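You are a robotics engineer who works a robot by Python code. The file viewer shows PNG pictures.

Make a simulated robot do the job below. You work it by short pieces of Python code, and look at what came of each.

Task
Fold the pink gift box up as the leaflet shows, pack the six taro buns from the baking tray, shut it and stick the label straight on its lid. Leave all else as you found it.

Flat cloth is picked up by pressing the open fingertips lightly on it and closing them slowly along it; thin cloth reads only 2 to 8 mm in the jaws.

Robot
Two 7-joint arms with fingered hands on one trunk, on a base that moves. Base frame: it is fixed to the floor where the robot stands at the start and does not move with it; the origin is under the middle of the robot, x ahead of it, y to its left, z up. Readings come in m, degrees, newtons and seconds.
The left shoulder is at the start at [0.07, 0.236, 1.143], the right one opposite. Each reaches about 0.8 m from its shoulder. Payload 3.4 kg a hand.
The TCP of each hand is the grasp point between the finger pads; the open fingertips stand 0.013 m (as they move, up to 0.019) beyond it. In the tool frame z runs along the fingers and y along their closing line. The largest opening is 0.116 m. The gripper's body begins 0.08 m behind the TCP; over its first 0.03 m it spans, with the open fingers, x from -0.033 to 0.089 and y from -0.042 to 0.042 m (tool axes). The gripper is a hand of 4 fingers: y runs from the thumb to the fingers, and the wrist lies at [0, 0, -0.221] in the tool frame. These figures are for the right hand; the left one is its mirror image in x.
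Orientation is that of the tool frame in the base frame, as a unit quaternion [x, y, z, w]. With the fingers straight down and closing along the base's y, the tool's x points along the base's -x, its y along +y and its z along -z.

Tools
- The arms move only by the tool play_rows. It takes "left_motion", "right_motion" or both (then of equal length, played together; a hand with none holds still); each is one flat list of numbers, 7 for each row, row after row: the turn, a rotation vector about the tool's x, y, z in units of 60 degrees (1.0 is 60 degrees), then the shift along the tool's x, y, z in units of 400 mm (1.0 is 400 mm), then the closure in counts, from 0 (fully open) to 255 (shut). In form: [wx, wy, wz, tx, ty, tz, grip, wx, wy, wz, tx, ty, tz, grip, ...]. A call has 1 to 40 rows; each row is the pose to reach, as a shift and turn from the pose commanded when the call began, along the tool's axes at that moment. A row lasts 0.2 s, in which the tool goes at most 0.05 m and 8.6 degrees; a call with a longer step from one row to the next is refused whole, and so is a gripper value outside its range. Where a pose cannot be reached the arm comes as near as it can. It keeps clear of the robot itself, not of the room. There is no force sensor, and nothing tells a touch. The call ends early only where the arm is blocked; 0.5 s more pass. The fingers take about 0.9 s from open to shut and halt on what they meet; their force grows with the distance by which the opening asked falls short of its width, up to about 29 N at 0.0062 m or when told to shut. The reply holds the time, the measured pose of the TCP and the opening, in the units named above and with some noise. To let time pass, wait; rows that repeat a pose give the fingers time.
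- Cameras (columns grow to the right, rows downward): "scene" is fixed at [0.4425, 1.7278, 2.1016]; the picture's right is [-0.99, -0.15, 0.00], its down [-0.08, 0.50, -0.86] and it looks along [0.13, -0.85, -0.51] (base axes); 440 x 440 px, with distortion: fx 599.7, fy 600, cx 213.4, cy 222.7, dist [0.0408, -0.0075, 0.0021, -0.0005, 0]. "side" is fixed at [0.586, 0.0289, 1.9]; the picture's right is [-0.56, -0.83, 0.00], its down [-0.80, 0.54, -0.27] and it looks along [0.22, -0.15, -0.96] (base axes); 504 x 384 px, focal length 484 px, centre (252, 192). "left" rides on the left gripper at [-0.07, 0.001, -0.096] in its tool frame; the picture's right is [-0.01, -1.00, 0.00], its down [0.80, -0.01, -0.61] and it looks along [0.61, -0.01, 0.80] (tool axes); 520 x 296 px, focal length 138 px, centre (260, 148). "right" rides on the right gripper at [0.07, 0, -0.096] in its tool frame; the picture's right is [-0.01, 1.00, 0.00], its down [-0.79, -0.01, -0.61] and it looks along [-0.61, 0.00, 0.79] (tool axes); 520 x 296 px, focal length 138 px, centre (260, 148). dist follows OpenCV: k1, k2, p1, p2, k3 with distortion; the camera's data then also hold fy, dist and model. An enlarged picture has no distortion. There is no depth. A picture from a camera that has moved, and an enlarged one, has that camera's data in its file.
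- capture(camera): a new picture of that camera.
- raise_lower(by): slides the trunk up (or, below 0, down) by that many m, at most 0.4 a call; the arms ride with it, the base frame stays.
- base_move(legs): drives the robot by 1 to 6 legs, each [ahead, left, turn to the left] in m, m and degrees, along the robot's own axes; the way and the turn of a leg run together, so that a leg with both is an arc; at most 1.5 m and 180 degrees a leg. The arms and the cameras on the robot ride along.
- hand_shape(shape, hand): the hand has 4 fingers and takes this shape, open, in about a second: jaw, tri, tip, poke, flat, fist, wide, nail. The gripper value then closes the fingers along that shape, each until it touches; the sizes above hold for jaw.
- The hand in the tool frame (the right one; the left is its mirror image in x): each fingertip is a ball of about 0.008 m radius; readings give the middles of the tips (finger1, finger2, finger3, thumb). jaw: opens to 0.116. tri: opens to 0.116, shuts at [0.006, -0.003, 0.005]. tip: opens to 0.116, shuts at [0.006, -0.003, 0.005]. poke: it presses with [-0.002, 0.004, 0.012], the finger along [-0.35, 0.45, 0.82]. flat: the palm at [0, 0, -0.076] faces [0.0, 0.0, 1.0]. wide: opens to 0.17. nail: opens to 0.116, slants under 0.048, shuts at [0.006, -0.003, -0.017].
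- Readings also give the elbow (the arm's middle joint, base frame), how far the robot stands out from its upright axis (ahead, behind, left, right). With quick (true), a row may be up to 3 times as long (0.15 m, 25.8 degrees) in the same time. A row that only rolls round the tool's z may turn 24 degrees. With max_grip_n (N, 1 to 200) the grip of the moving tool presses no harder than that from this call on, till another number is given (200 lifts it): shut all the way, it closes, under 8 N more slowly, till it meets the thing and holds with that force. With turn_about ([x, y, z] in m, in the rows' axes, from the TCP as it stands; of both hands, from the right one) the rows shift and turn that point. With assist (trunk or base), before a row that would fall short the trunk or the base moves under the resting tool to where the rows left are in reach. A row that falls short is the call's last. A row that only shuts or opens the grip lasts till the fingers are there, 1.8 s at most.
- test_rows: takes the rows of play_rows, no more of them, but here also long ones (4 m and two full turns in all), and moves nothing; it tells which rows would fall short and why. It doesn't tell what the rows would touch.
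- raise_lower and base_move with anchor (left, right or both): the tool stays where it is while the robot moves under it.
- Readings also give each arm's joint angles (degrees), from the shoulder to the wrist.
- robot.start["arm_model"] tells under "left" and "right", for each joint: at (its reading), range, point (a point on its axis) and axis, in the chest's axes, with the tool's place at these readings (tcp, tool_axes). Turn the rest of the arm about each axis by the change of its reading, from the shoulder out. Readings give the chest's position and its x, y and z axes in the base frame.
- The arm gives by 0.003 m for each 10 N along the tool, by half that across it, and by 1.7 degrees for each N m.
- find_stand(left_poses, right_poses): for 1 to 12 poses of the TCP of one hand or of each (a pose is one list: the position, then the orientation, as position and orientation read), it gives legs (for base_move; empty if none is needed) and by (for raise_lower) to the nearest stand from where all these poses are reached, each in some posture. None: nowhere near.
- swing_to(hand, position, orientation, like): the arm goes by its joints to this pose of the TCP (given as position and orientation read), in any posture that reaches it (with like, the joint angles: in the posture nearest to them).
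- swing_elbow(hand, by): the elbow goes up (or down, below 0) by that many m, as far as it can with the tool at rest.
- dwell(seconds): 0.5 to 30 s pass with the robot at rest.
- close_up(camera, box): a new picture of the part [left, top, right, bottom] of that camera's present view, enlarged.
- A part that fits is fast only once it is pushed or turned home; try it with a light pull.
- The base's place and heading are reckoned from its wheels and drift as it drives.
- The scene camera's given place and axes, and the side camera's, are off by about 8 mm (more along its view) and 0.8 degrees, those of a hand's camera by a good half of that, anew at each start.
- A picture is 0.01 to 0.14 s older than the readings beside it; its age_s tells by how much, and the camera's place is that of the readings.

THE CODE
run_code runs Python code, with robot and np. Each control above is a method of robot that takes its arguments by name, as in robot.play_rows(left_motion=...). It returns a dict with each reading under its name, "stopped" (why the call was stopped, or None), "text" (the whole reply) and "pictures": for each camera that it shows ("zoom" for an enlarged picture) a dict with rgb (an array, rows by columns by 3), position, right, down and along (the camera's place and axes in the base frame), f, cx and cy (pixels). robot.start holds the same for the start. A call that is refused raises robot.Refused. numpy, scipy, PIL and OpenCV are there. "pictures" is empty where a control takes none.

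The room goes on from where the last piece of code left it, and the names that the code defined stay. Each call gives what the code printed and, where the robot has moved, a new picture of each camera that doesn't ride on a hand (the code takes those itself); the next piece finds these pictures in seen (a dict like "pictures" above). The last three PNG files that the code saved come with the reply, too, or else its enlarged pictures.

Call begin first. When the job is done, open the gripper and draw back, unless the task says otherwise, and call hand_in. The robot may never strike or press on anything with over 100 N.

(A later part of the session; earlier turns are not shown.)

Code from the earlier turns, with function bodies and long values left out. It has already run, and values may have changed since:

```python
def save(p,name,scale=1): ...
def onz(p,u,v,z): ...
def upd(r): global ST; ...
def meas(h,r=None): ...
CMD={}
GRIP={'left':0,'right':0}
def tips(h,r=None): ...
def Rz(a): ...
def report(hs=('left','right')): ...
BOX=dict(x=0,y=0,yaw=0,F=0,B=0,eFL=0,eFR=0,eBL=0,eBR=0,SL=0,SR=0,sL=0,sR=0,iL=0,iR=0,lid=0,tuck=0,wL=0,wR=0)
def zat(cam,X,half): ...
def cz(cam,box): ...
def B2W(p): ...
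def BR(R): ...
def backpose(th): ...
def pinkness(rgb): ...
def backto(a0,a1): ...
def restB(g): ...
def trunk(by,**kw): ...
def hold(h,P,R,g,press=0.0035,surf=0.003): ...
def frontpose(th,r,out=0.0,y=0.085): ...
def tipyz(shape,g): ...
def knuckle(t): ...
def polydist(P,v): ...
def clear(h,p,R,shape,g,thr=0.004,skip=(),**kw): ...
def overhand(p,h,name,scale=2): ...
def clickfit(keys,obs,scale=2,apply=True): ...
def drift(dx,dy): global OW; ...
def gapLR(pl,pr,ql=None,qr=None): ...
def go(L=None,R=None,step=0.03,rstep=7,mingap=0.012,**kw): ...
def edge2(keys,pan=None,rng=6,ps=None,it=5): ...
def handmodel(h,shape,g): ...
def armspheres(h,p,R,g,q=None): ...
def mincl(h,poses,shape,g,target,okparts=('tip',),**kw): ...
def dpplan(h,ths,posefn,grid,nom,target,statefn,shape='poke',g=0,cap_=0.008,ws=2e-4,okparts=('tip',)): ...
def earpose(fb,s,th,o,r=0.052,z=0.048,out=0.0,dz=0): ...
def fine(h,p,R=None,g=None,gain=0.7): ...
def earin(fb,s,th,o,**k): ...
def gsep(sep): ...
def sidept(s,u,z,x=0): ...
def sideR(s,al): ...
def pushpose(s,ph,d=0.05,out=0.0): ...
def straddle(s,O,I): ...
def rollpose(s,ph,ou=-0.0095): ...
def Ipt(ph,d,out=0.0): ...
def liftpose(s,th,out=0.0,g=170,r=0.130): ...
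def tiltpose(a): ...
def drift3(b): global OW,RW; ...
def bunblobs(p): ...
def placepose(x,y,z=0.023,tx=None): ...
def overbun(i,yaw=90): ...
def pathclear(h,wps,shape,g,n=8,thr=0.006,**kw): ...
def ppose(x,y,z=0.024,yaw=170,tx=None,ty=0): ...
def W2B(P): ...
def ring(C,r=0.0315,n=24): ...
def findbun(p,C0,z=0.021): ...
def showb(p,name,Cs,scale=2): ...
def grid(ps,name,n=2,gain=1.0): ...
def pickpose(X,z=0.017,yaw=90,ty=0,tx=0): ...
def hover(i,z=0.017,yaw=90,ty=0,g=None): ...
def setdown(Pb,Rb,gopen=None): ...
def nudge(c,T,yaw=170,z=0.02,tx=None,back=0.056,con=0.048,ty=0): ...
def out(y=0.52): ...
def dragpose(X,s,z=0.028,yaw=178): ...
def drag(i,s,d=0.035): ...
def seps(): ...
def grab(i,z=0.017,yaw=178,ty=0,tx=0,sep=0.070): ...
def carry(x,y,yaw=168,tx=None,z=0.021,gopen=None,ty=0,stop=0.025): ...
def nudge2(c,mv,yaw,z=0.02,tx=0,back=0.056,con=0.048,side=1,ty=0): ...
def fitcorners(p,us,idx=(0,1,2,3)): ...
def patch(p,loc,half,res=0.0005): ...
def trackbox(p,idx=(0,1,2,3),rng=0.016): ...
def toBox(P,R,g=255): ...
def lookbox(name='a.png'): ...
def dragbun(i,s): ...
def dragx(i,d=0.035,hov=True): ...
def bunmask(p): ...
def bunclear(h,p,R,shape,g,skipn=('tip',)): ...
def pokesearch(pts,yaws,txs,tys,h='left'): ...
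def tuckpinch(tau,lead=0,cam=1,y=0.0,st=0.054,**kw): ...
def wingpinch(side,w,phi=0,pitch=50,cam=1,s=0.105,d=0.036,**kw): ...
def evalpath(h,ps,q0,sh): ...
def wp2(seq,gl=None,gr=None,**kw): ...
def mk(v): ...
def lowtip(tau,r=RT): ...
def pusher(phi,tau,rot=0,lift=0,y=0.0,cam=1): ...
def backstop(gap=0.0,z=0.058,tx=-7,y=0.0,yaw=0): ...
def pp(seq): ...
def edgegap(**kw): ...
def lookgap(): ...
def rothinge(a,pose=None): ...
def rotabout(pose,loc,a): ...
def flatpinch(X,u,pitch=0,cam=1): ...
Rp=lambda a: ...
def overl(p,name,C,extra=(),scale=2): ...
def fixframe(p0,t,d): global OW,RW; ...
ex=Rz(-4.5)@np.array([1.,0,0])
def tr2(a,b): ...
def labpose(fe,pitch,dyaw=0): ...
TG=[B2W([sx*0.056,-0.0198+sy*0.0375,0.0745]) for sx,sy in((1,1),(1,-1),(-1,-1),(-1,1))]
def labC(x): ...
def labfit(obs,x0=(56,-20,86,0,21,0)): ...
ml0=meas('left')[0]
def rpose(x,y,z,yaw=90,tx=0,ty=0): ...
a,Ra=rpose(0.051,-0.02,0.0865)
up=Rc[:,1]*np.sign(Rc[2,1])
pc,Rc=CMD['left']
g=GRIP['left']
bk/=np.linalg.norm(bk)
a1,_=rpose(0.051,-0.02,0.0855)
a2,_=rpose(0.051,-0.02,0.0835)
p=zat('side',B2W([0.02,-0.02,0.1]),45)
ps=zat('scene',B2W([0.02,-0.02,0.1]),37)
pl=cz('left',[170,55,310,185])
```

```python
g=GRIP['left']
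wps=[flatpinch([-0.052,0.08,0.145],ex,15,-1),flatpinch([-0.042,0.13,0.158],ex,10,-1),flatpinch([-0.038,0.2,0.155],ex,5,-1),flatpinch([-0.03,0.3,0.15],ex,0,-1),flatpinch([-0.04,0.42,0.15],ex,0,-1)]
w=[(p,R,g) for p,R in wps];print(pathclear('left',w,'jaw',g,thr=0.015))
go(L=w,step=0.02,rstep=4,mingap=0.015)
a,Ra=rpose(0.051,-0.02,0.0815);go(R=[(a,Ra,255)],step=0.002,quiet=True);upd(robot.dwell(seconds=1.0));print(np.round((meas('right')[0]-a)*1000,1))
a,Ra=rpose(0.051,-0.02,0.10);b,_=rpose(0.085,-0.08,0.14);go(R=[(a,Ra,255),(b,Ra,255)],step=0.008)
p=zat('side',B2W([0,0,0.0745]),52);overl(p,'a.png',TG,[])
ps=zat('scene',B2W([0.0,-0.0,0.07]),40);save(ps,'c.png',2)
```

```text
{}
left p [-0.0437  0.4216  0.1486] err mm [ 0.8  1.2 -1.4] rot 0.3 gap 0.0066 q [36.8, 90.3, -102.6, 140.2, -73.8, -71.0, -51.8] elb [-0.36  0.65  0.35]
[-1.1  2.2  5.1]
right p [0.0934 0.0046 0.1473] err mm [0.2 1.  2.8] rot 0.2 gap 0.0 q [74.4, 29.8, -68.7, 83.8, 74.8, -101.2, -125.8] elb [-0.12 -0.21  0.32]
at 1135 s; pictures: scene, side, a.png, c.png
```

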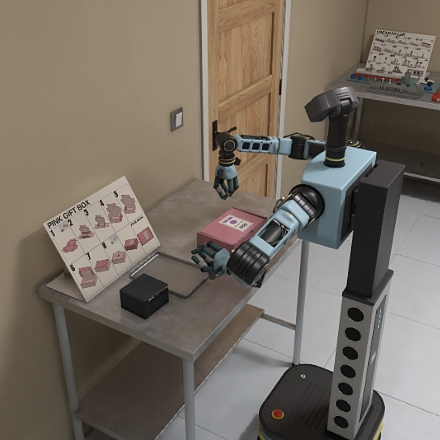

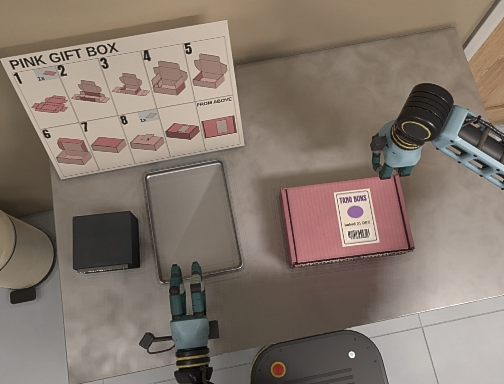

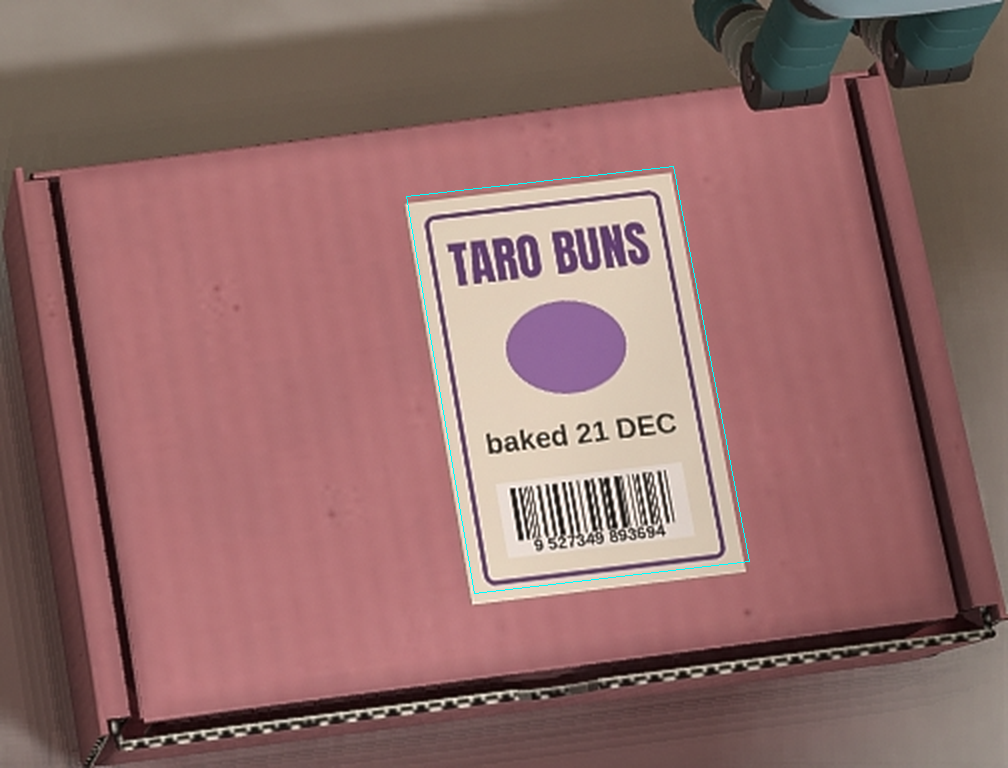

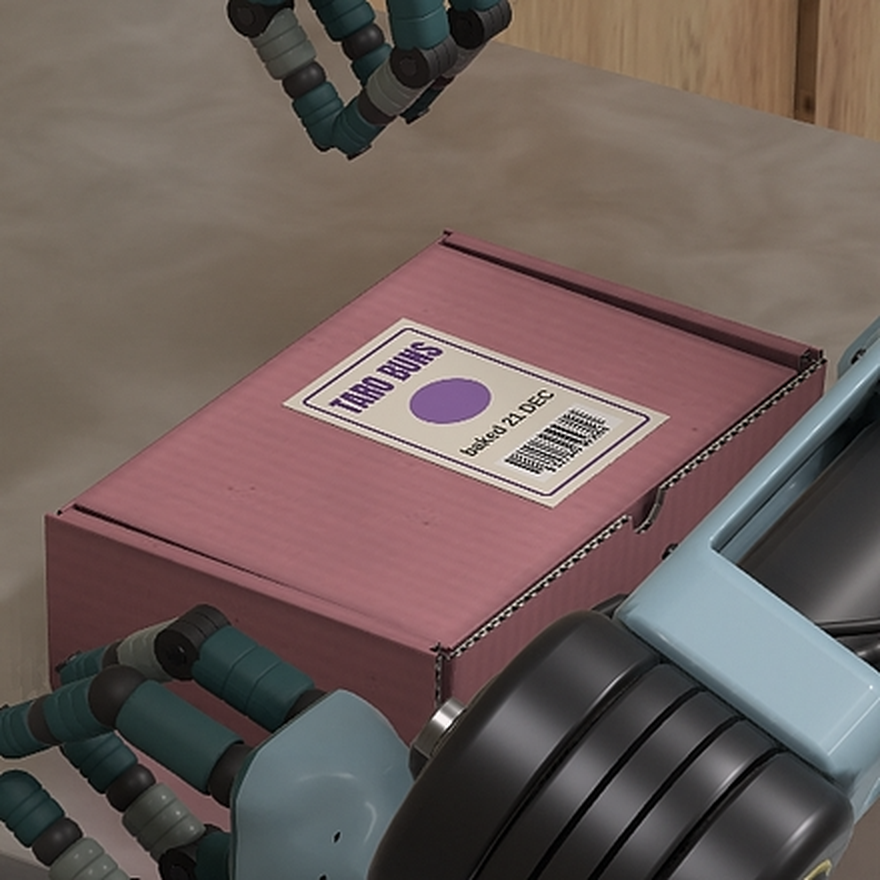

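```python
def lidmeas(p,lid,lab,s=2):
    Lq=np.array([onz(p,u/s,v/s,0.0745) for u,v in lid]);Q=np.array([onz(p,u/s,v/s,0.075) for u,v in lab])
    def pose(C):
        d1=(C[0]-C[1])+(C[3]-C[2]);d2=(C[0]-C[3])+(C[1]-C[2])
        return C.mean(0),np.degrees(np.arctan2(-d1[0],d1[1])),np.degrees(np.arctan2(d2[1],d2[0])),np.linalg.norm(d1)/2,np.linalg.norm(d2)/2
    A=pose(Lq);B=pose(Q);print('lid',A);print('label',B);print('rel',Rz(-(A[1]+A[2])/2)@(B[0]-A[0]),(B[1]+B[2]-A[1]-A[2])/2);return A,B
A,B=lidmeas(p,[(60,175),(846,77),(955,616),(143,721)],[(405,204),(672,173),(746,571),(472,604)])
BOX.update(x=float(A[0][0]),y=float(A[0][1]),yaw=float((A[1]+A[2])/2))
lc=W2B(B[0]);print(lc)
def press(x,y,z=0.0825,hold=0.7):
    a,Ra=rpose(x,y,0.098);b,_=rpose(x,y,z)
    go(R=[(a,Ra,255)],step=0.015,quiet=True);go(R=[(b,Ra,255)],step=0.004,quiet=True);upd(robot.dwell(seconds=hold))
    print((round(x,3),round(y,3)),np.round((meas('right')[0]-b)*1000,1),np.round(tips('right')[:,2],4))
    go(R=[(a,Ra,255)],step=0.008,quiet=True)
a,Ra=rpose(lc[0]+0.02,lc[1],0.115);go(R=[(a,Ra,255)],step=0.02,quiet=True)
press(lc[0]+0.022,lc[1]);press(lc[0],lc[1],hold=1.5)
p=zat('side',B2W([0,0,0.0745]),52);save(p,'a.png',2)
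```

```text
lid (array([0.0084, 0.0977, 0.0745]), np.float64(-3.7617718539958354), np.float64(-4.347321104429343), np.float64(0.2210672291867167), np.float64(0.1529656386806605))
label (array([0.0062, 0.0781, 0.075 ]), np.float64(-4.260929361695872), np.float64(-4.696490208318164), np.float64(0.07476397896652194), np.float64(0.11249153102429063))
rel [-0.0008 -0.0197  0.0005] -0.4241633057944285
[-0.0008 -0.0197  0.075 ]
(np.float64(0.021), np.float64(-0.02)) [-0.6  1.7  1.9] [0.0839 0.0854 0.0851 0.0852]
(np.float64(-0.001), np.float64(-0.02)) [-0.8  0.1  2.4] [0.0844 0.0859 0.0857 0.0856]
at 1145 s; pictures: scene, side, a.png
```

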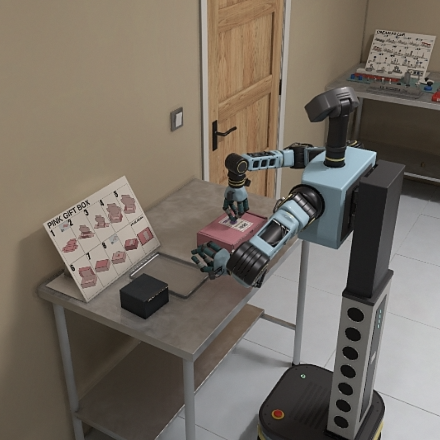

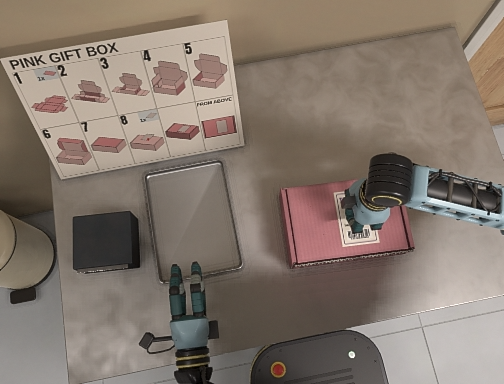

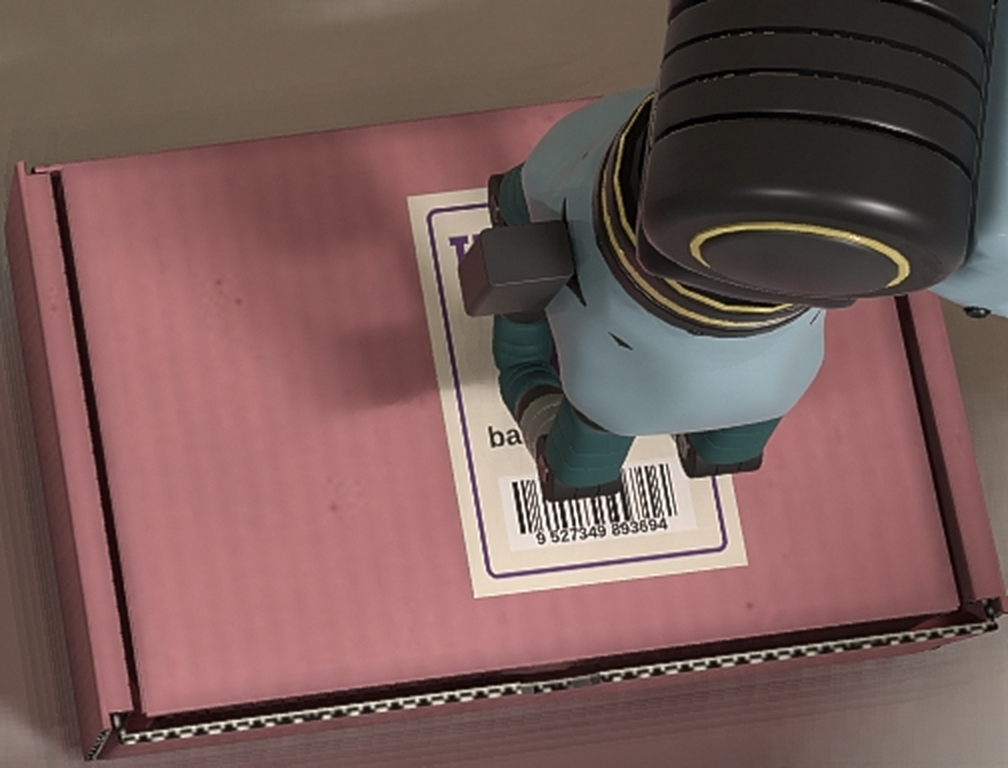

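```python
cx,cy=lc[0]+0.0015,lc[1]-0.0005
for x,y in ((-0.022,0.01),(-0.044,0.01),(-0.044,-0.01),(-0.022,-0.01),(0,-0.01),(0.022,-0.01),(0.044,-0.01),(0.044,0.01),(0.022,0.01),(0,0.01)):
    press(cx+x,cy+y,0.082,0.6)
press(cx,cy+0.019,0.081,1.5)
a,Ra=rpose(0.06,-0.12,0.15);go(R=[(rpose(cx,cy,0.125)[0],Ra,255),(a,Ra,255)],step=0.02)
p=zat('side',B2W([0,0,0.0745]),54);save(p,'a.png',2)
ps=zat('scene',B2W([0.0,-0.0,0.07]),40);save(ps,'c.png',2)
```

```text
(np.float64(-0.021), np.float64(-0.01)) [-1.1  0.1  1.6] [0.0831 0.0846 0.0844 0.0843]
(np.float64(-0.043), np.float64(-0.01)) [-0.3  1.1  1.8] [0.0833 0.0848 0.0846 0.0845]
(np.float64(-0.043), np.float64(-0.03)) [ 0.8 -0.7  2.3] [0.0838 0.0853 0.085  0.085 ]
(np.float64(-0.021), np.float64(-0.03)) [-0.3  0.3  1.4] [0.0829 0.0844 0.0841 0.0841]
(np.float64(0.001), np.float64(-0.03)) [-0.5  0.4  0.8] [0.0823 0.0838 0.0835 0.0836]
(np.float64(0.023), np.float64(-0.03)) [-0.4 -0.3  3.5] [0.085  0.0865 0.0862 0.0862]
(np.float64(0.045), np.float64(-0.03)) [-0.3  1.   2.7] [0.0842 0.0857 0.0854 0.0855]
(np.float64(0.045), np.float64(-0.01)) [-0.   0.3  3.5] [0.085  0.0865 0.0862 0.0863]
(np.float64(0.023), np.float64(-0.01)) [-1.3 -0.6  1.2] [0.0827 0.0842 0.0839 0.0839]
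(np.float64(0.001), np.float64(-0.01)) [-2.   0.9  2.7] [0.0842 0.0857 0.0854 0.0854]
(np.float64(0.001), np.float64(-0.001)) [-0.9  0.9  1.6] [0.0821 0.0836 0.0834 0.0833]
right p [ 0.0643 -0.0338  0.1561] err mm [ 0.1 -1.1  1.6] rot 0.2 gap 0.0 q [71.8, 39.1, -65.5, 94.8, 76.5, -103.4, -125.2] elb [-0.15 -0.25  0.31]
at 1187 s; pictures: scene, side, a.png, c.png
```

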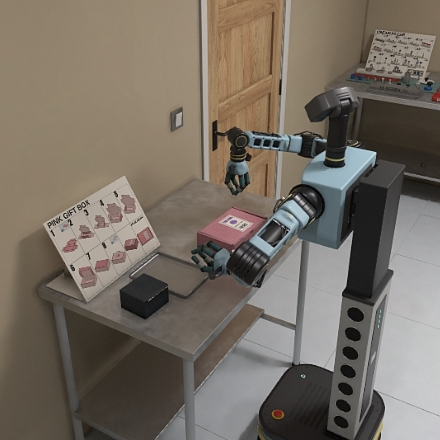

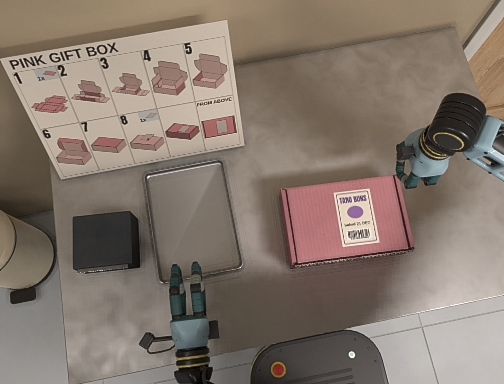

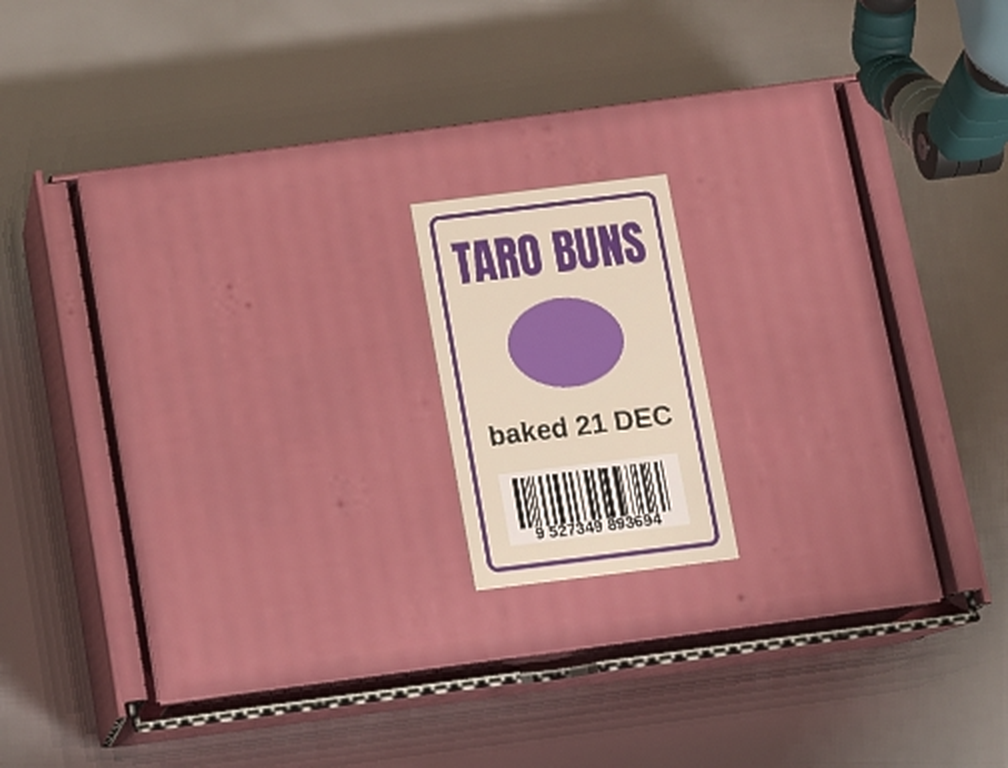

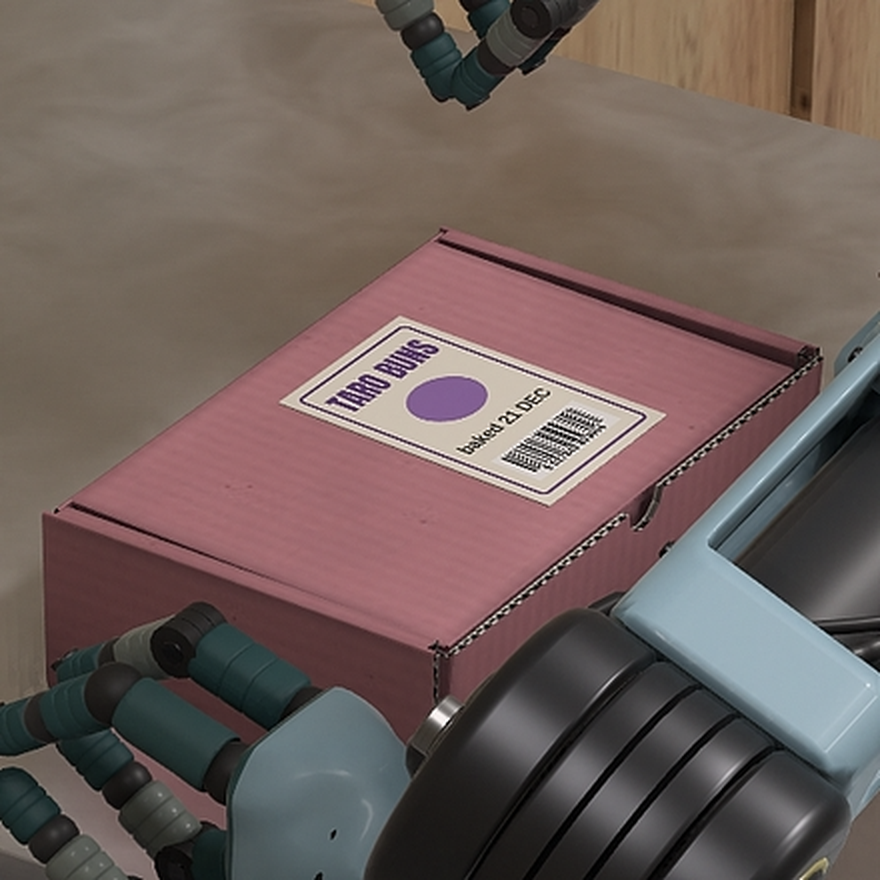

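```python
A0,B0=lidmeas(p,[(77,180),(834,81),(940,599),(160,703)],[(410.5,205),(666.5,174),(739,558.5),(476.5,590.5)])
BOX.update(x=float(A0[0][0]),y=float(A0[0][1]),yaw=float((A0[1]+A0[2])/2))
a,Ra=rpose(0.035,-0.02,0.125);b,_=rpose(0.035,-0.02,0.096);c,_=rpose(0.035,-0.02,0.0845)
go(R=[(a,Ra,255),(b,Ra,255)],step=0.02,quiet=True);go(R=[(c,Ra,255)],step=0.003,quiet=True);upd(robot.dwell(seconds=0.5));print(np.round((meas('right')[0]-c)*1000,1),tips('right')[:,2])
d,_=rpose(0.043,-0.02,0.0845);go(R=[(d,Ra,255)],step=0.001,quiet=True);upd(robot.dwell(seconds=0.5));print(np.round((meas('right')[0]-d)*1000,1),tips('right')[:,2])
e,_=rpose(0.043,-0.02,0.105);f,_=rpose(0.06,-0.14,0.15);go(R=[(e,Ra,255)],step=0.006,quiet=True);go(R=[(f,Ra,255)],step=0.025)
p=zat('side',B2W([0,0,0.0745]),54);save(p,'a.png',2)
```

```text
lid (array([0.0081, 0.0981, 0.0745]), np.float64(-3.4718526989747422), np.float64(-4.0927066530612315), np.float64(0.2210694781648645), np.float64(0.15251019142881223))
label (array([0.0059, 0.0784, 0.075 ]), np.float64(-4.074822410994733), np.float64(-4.518366141509118), np.float64(0.07447067694698982), np.float64(0.11277101724450925))
rel [-0.0009 -0.0198  0.0005] -0.5143146002339383
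[-1.9  0.9  1. ] [0.085  0.0865 0.0863 0.0862]
[-0.5  0.1  1.8] [0.0858 0.0873 0.0871 0.087 ]
right p [ 0.0626 -0.0527  0.157 ] err mm [-0.6 -0.6  2.5] rot 0.2 gap 0.0 q [71.4, 42.4, -64.8, 96.1, 77.2, -103.3, -127.0] elb [-0.16 -0.26  0.32]
at 1196 s; pictures: scene, side, a.png
```

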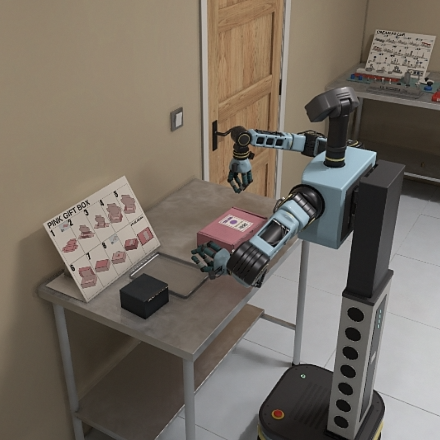

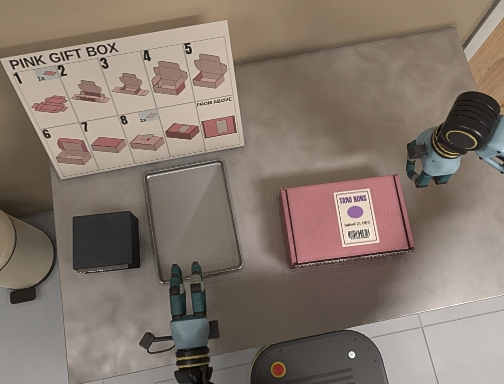

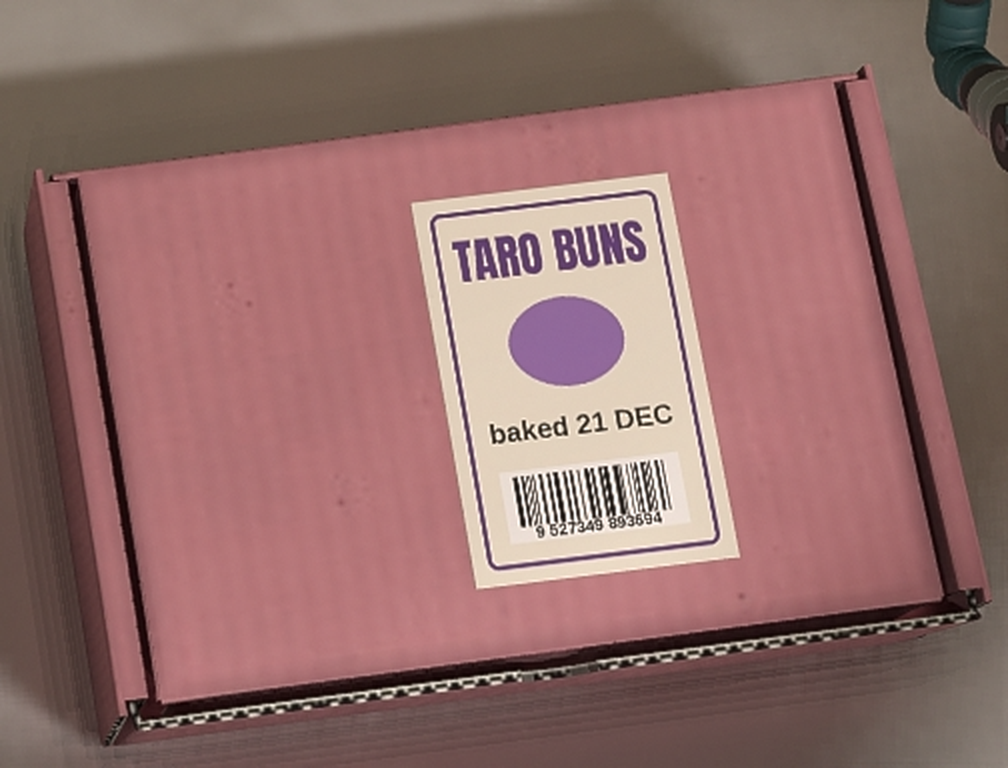

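```python
p_before=p;box0=[float(v) for v in (0,0,0,0)]
a,Ra=rpose(0.035,-0.02,0.125);b,_=rpose(0.035,-0.02,0.096);c,_=rpose(0.035,-0.02,0.0825)
go(R=[(a,Ra,255),(b,Ra,255)],step=0.02,quiet=True);go(R=[(c,Ra,255)],step=0.003,quiet=True);upd(robot.dwell(seconds=0.5));print(np.round((meas('right')[0]-c)*1000,1),tips('right')[:,2])
d,_=rpose(0.042,-0.02,0.0825);go(R=[(d,Ra,255)],step=0.001,quiet=True);upd(robot.dwell(seconds=0.5));print(np.round((meas('right')[0]-d)*1000,1),tips('right')[:,2])
e,_=rpose(0.042,-0.02,0.105);f,_=rpose(0.06,-0.14,0.15);go(R=[(e,Ra,255)],step=0.006,quiet=True);go(R=[(f,Ra,255)],step=0.025)
p=zat('side',B2W([0,0,0.0745]),54);save(p,'a.png',2)
```

```text
[-1.2  0.5  3. ] [0.085  0.0865 0.0863 0.0862]
[-0.4  0.7  2.1] [0.0841 0.0856 0.0854 0.0853]
right p [ 0.063  -0.0533  0.1541] err mm [-0.2 -1.2 -0.4] rot 0.2 gap 0.0 q [72.3, 42.5, -66.5, 95.8, 77.8, -102.1, -127.0] elb [-0.15 -0.26  0.31]
at 1205 s; pictures: scene, side, a.png
```

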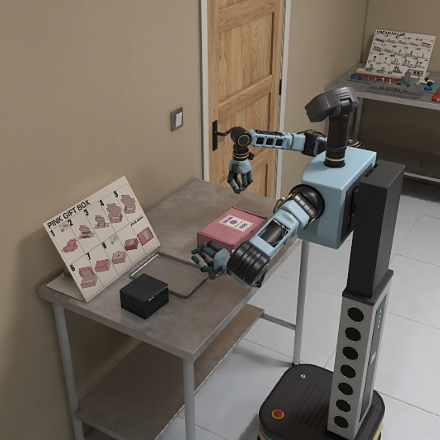

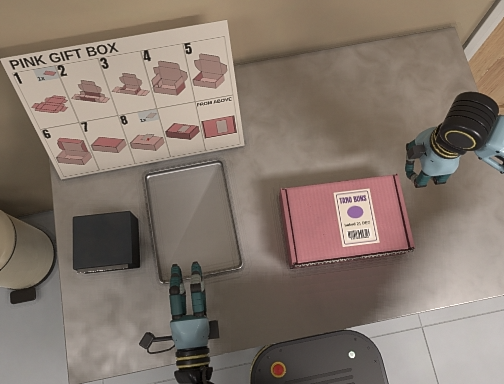

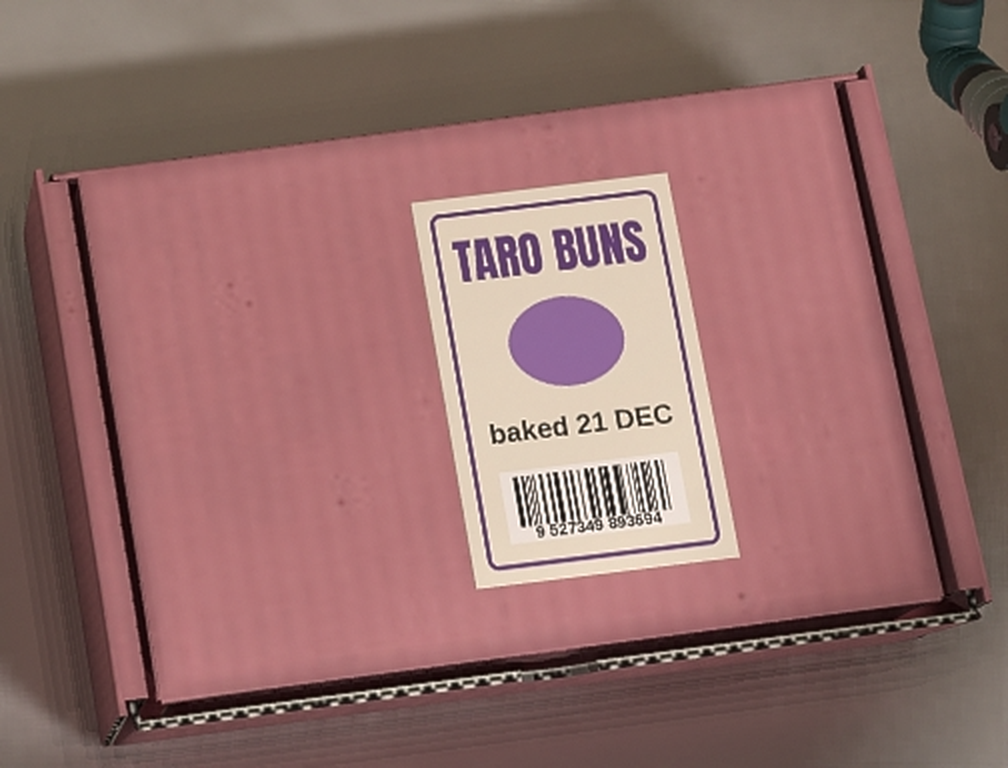

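```python
def probe(x,y,z0=0.089,zmin=0.076,comp=0.0035,verbose=True):
    a,Ra=rpose(x,y,0.098);go(R=[(a,Ra,255)],step=0.02,quiet=True);log=[]
    for z in np.arange(z0,zmin-1e-6,-0.001):
        b,_=rpose(x,y,z);go(R=[(b,Ra,255)],step=0.003,quiet=True);upd(robot.dwell(seconds=0.5));m=meas('right')[0];log.append((z,tips('right')[0,2],*(m-b)))
        if verbose: print(np.round(np.array(log[-1])*1000,1))
        if len(log)>=4 and log[-4][1]-log[-1][1]<0.001: break
    return np.array(log)
a,Ra=rpose(0.0,-0.02,0.125);go(R=[(a,Ra,255)],step=0.025,quiet=True)
lg=probe(0.0,-0.015)
ps=zat('scene',B2W([0.0,-0.0,0.08]),37);save(ps,'c.png',2)
p=zat('side',B2W([0,0,0.0745]),54);save(p,'a.png',2)
```

```text
[89.  90.5  0.8 -0.7  2. ]
[88.  89.8  0.2 -0.3  2.3]
[87.  89.  -0.5 -0.7  2.5]
[86.  87.6 -0.3  0.5  2.1]
[85.  85.9 -0.8  0.8  1.4]
[84.  84.   0.   1.6  0.5]
[83.  83.3 -0.9  0.2  0.8]
[82.  82.5  0.1  0.8  1. ]
[81.  82.4  0.1  0.9  1.9]
[80.  82.3  0.1  0.9  2.8]
[79.  82.3 -0.1  1.   3.7]
at 1218 s; pictures: scene, side, c.png, a.png
```

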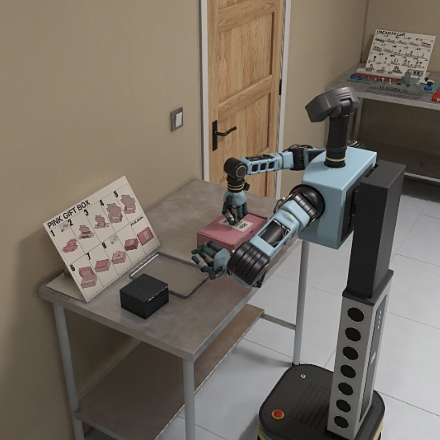

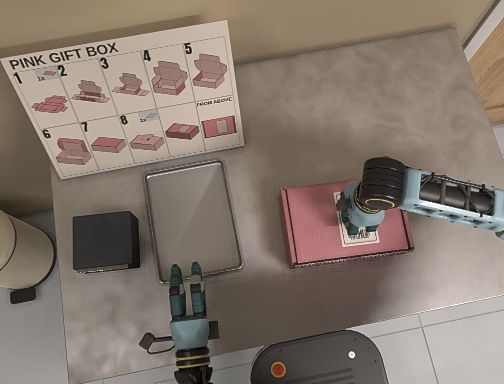

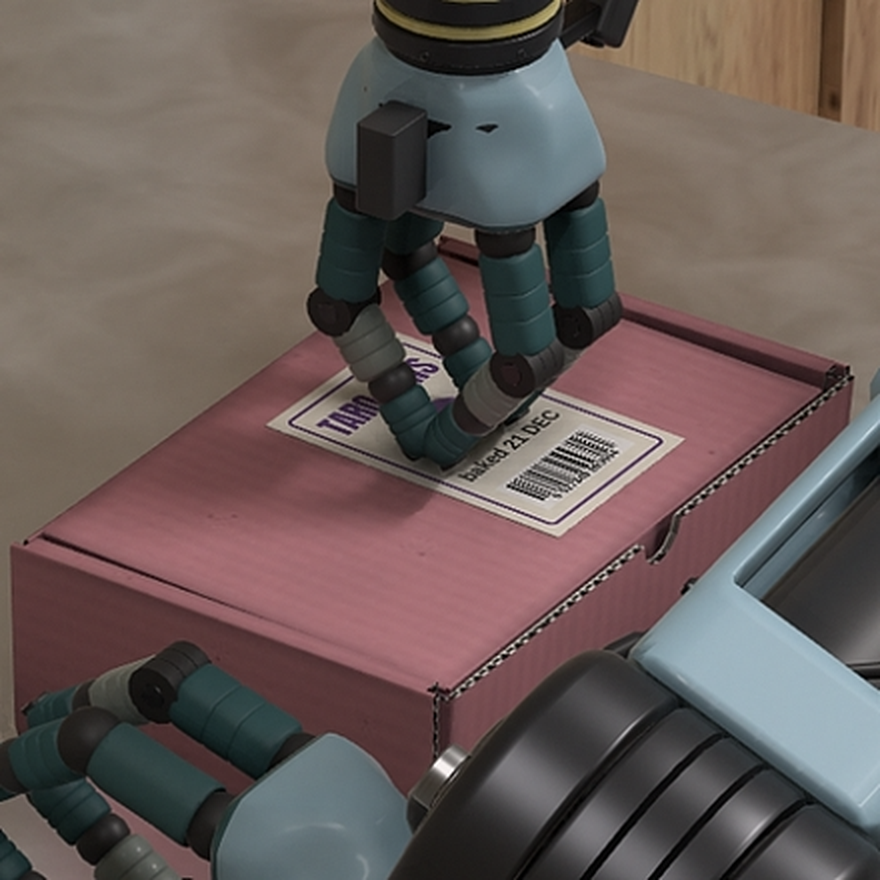

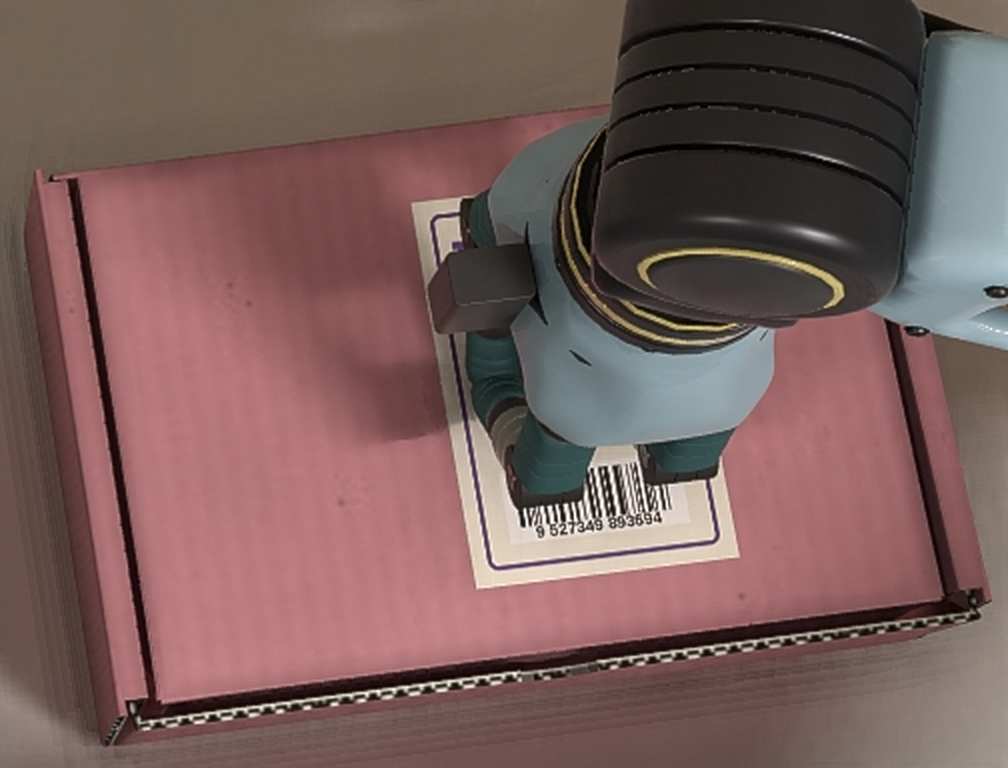

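```python
b,Ra=rpose(0.0,-0.015,0.078);go(R=[(b,Ra,255)],step=0.003,quiet=True);upd(robot.dwell(seconds=2.0));print(tips('right')[:,2])
def press2(x,y,hold=1.0):
    a,Ra=rpose(x,y,0.096);go(R=[(a,Ra,255)],step=0.015,quiet=True);zs=[]
    for z in (0.085,0.082,0.0795,0.0775,0.076):
        b,_=rpose(x,y,z);go(R=[(b,Ra,255)],step=0.004,quiet=True);upd(robot.dwell(seconds=0.5));zs.append(tips('right')[0,2])
        if len(zs)>=2 and zs[-2]-zs[-1]<0.0006: break
    upd(robot.dwell(seconds=hold));print((round(x,3),round(y,3)),z,np.round(np.array(zs)*1000,1))
    go(R=[(a,Ra,255)],step=0.008,quiet=True)
go(R=[(rpose(0,-0.015,0.096)[0],Ra,255)],step=0.008,quiet=True)
for x,y in ((-0.022,0.0),(-0.042,0.01),(-0.042,-0.01),(0.0,-0.01),(0.022,0.0),(0.042,-0.01),(0.042,0.01),(0.003,0.018)):
    press2(x,-0.02+y)
f,_=rpose(0.06,-0.14,0.15);go(R=[(rpose(0.003,-0.01,0.12)[0],Ra,255),(f,Ra,255)],step=0.025)
p=zat('side',B2W([0,0,0.0745]),54);save(p,'a.png',2)
```

```text
[0.0822 0.0835 0.0832 0.0834]
(-0.022, -0.02) 0.0775 [85.6 83.1 82.1 82.1]
(-0.042, -0.01) 0.0775 [85.9 82.8 82.  81.8]
(-0.042, -0.03) 0.0775 [85.9 82.8 82.1 81.9]
(0.0, -0.03) 0.0795 [86.1 83.3 83. ]
(0.022, -0.02) 0.0795 [86.  83.4 83.3]
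(0.042, -0.03) 0.0795 [86.6 85.3 85.1]
(0.042, -0.01) 0.0795 [86.4 84.7 84.5]
(0.003, -0.002) 0.0795 [86.1 83.1 82.9]
right p [ 0.0633 -0.0505  0.1549] err mm [0.1 1.5 0.4] rot 0.1 gap 0.0 q [71.5, 42.1, -65.5, 96.1, 77.2, -102.7, -126.7] elb [-0.15 -0.26  0.31]
at 1279 s; pictures: scene, side, a.png
```

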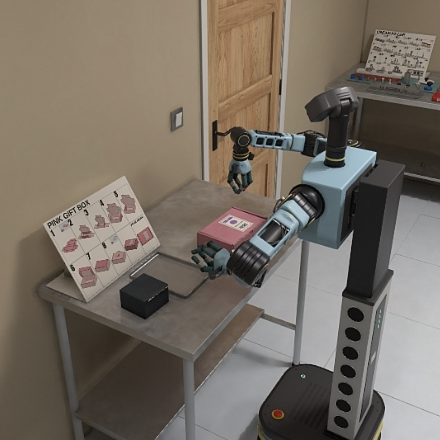

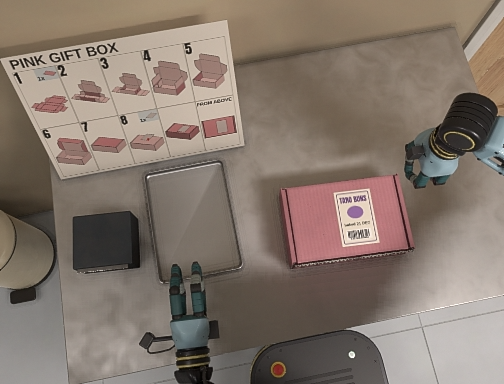

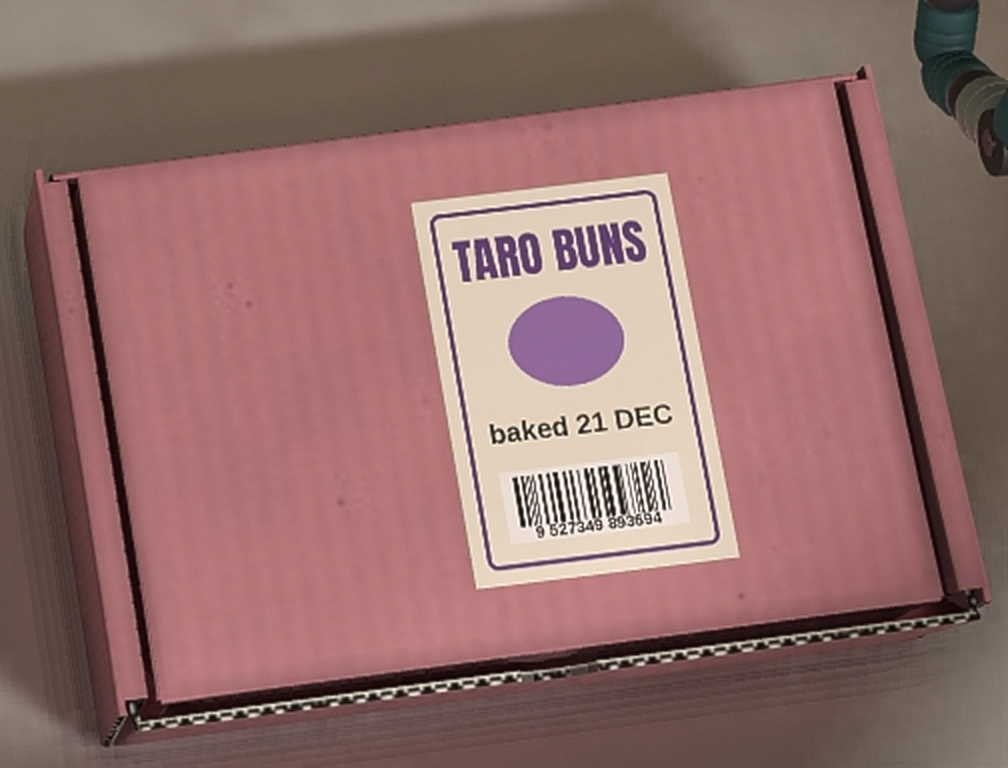

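```python
a,Ra=rpose(-0.005,-0.02,0.125);b,_=rpose(-0.005,-0.02,0.094);c,_=rpose(-0.005,-0.02,0.0805)
go(R=[(a,Ra,255),(b,Ra,255)],step=0.02,quiet=True);go(R=[(c,Ra,255)],step=0.003,quiet=True);upd(robot.dwell(seconds=0.5));print(np.round((meas('right')[0]-c)*1000,1),tips('right')[:,2])
d,_=rpose(0.004,-0.02,0.0805);go(R=[(d,Ra,255)],step=0.001,quiet=True);upd(robot.dwell(seconds=0.5));print(np.round((meas('right')[0]-d)*1000,1),tips('right')[:,2])
e,_=rpose(0.003,-0.02,0.105);f,_=rpose(0.06,-0.14,0.15);go(R=[(e,Ra,255)],step=0.006,quiet=True);go(R=[(f,Ra,255)],step=0.025)
p=zat('side',B2W([0,0,0.0745]),54);save(p,'a.png',2)
```

```text
[-0.9  1.8  2.9] [0.0829 0.0844 0.0841 0.0839]
[-1.6  1.8  3.2] [0.0833 0.0847 0.0844 0.0843]
right p [ 0.0629 -0.0515  0.1548] err mm [-0.4  0.6  0.3] rot 0.2 gap 0.0 q [71.9, 42.5, -65.8, 96.0, 77.7, -102.7, -126.9] elb [-0.16 -0.26  0.32]
at 1288 s; pictures: scene, side, a.png
```

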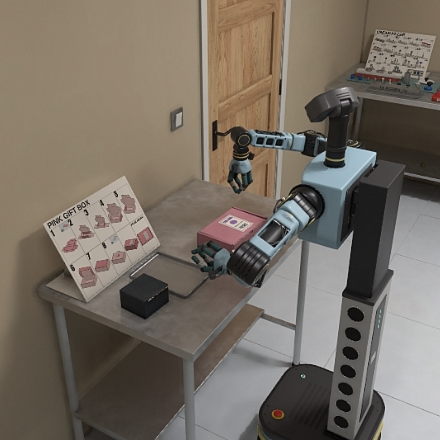

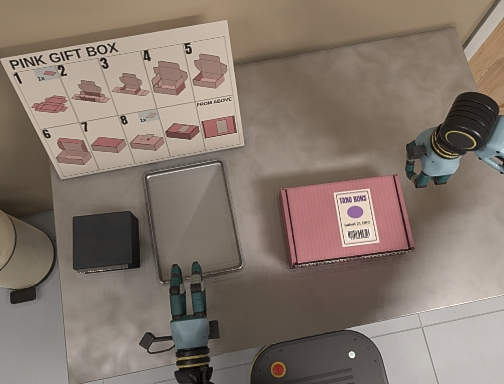

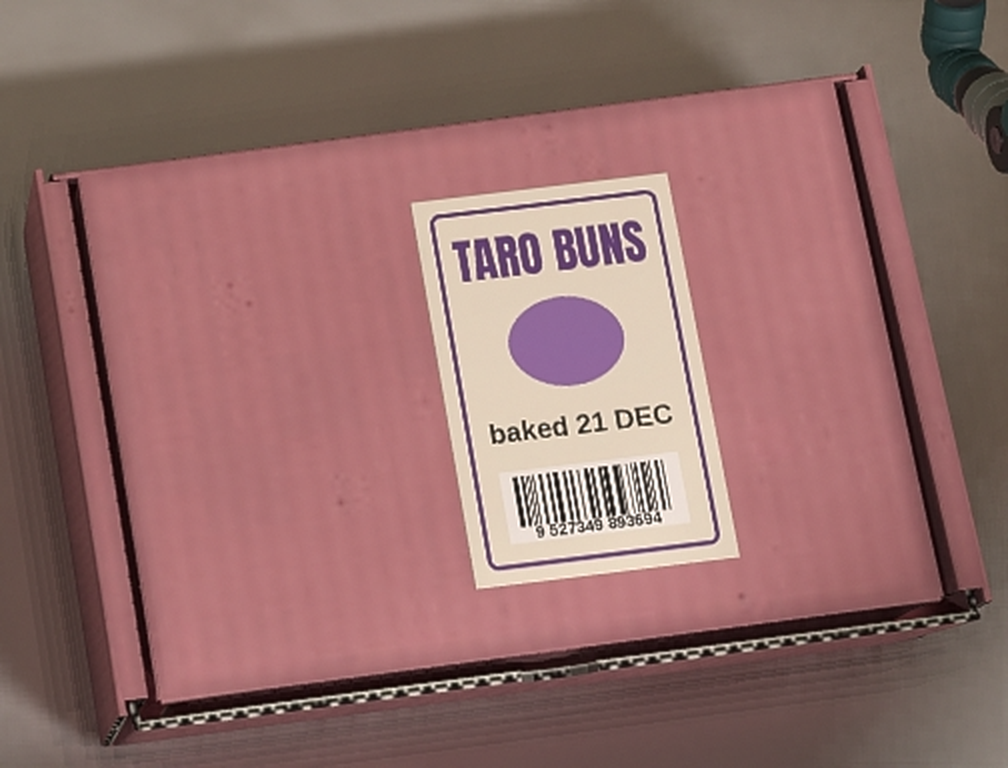

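```python
a,Ra=rpose(-0.005,-0.02,0.125);b,_=rpose(-0.005,-0.02,0.094)
go(R=[(a,Ra,255),(b,Ra,255)],step=0.02,quiet=True)
for z in (0.084,0.082,0.0805,0.079):
    c,_=rpose(-0.005,-0.02,z);go(R=[(c,Ra,255)],step=0.003,quiet=True);upd(robot.dwell(seconds=0.5));print(z,np.round((meas('right')[0]-c)*1000,1),tips('right')[0,2])
for x in (-0.001,0.003):
    d,_=rpose(x,-0.02,0.079);go(R=[(d,Ra,255)],step=0.001,quiet=True);upd(robot.dwell(seconds=0.5));print(x,np.round((meas('right')[0]-d)*1000,1),tips('right')[0,2])
p=zat('side',B2W([0,0,0.0745]),54);save(p,'b.png',2)
e,_=rpose(0.002,-0.02,0.105);f,_=rpose(0.06,-0.14,0.15);go(R=[(e,Ra,255)],step=0.006,quiet=True);go(R=[(f,Ra,255)],step=0.025)
p=zat('side',B2W([0,0,0.0745]),54);save(p,'a.png',2)
```

```text
0.084 [-0.5  0.5  1. ] 0.08452103490290265
0.082 [-1.1 -0.1  1. ] 0.08252103490290265
0.0805 [-1.2  0.   2.3] 0.08233185118655378
0.079 [-1.3  0.2  3.6] 0.08216917460549168
-0.001 [-2.2  0.3  4.3] 0.0831689089613948
0.003 [-1.3  1.2  4. ] 0.08285843507923163
right p [ 0.0643 -0.052   0.1549] err mm [1.  0.1 0.4] rot 0.2 gap 0.0 q [71.9, 42.2, -65.8, 95.3, 77.4, -102.5, -127.4] elb [-0.16 -0.26  0.32]
at 1301 s; pictures: scene, side, b.png, a.png
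```

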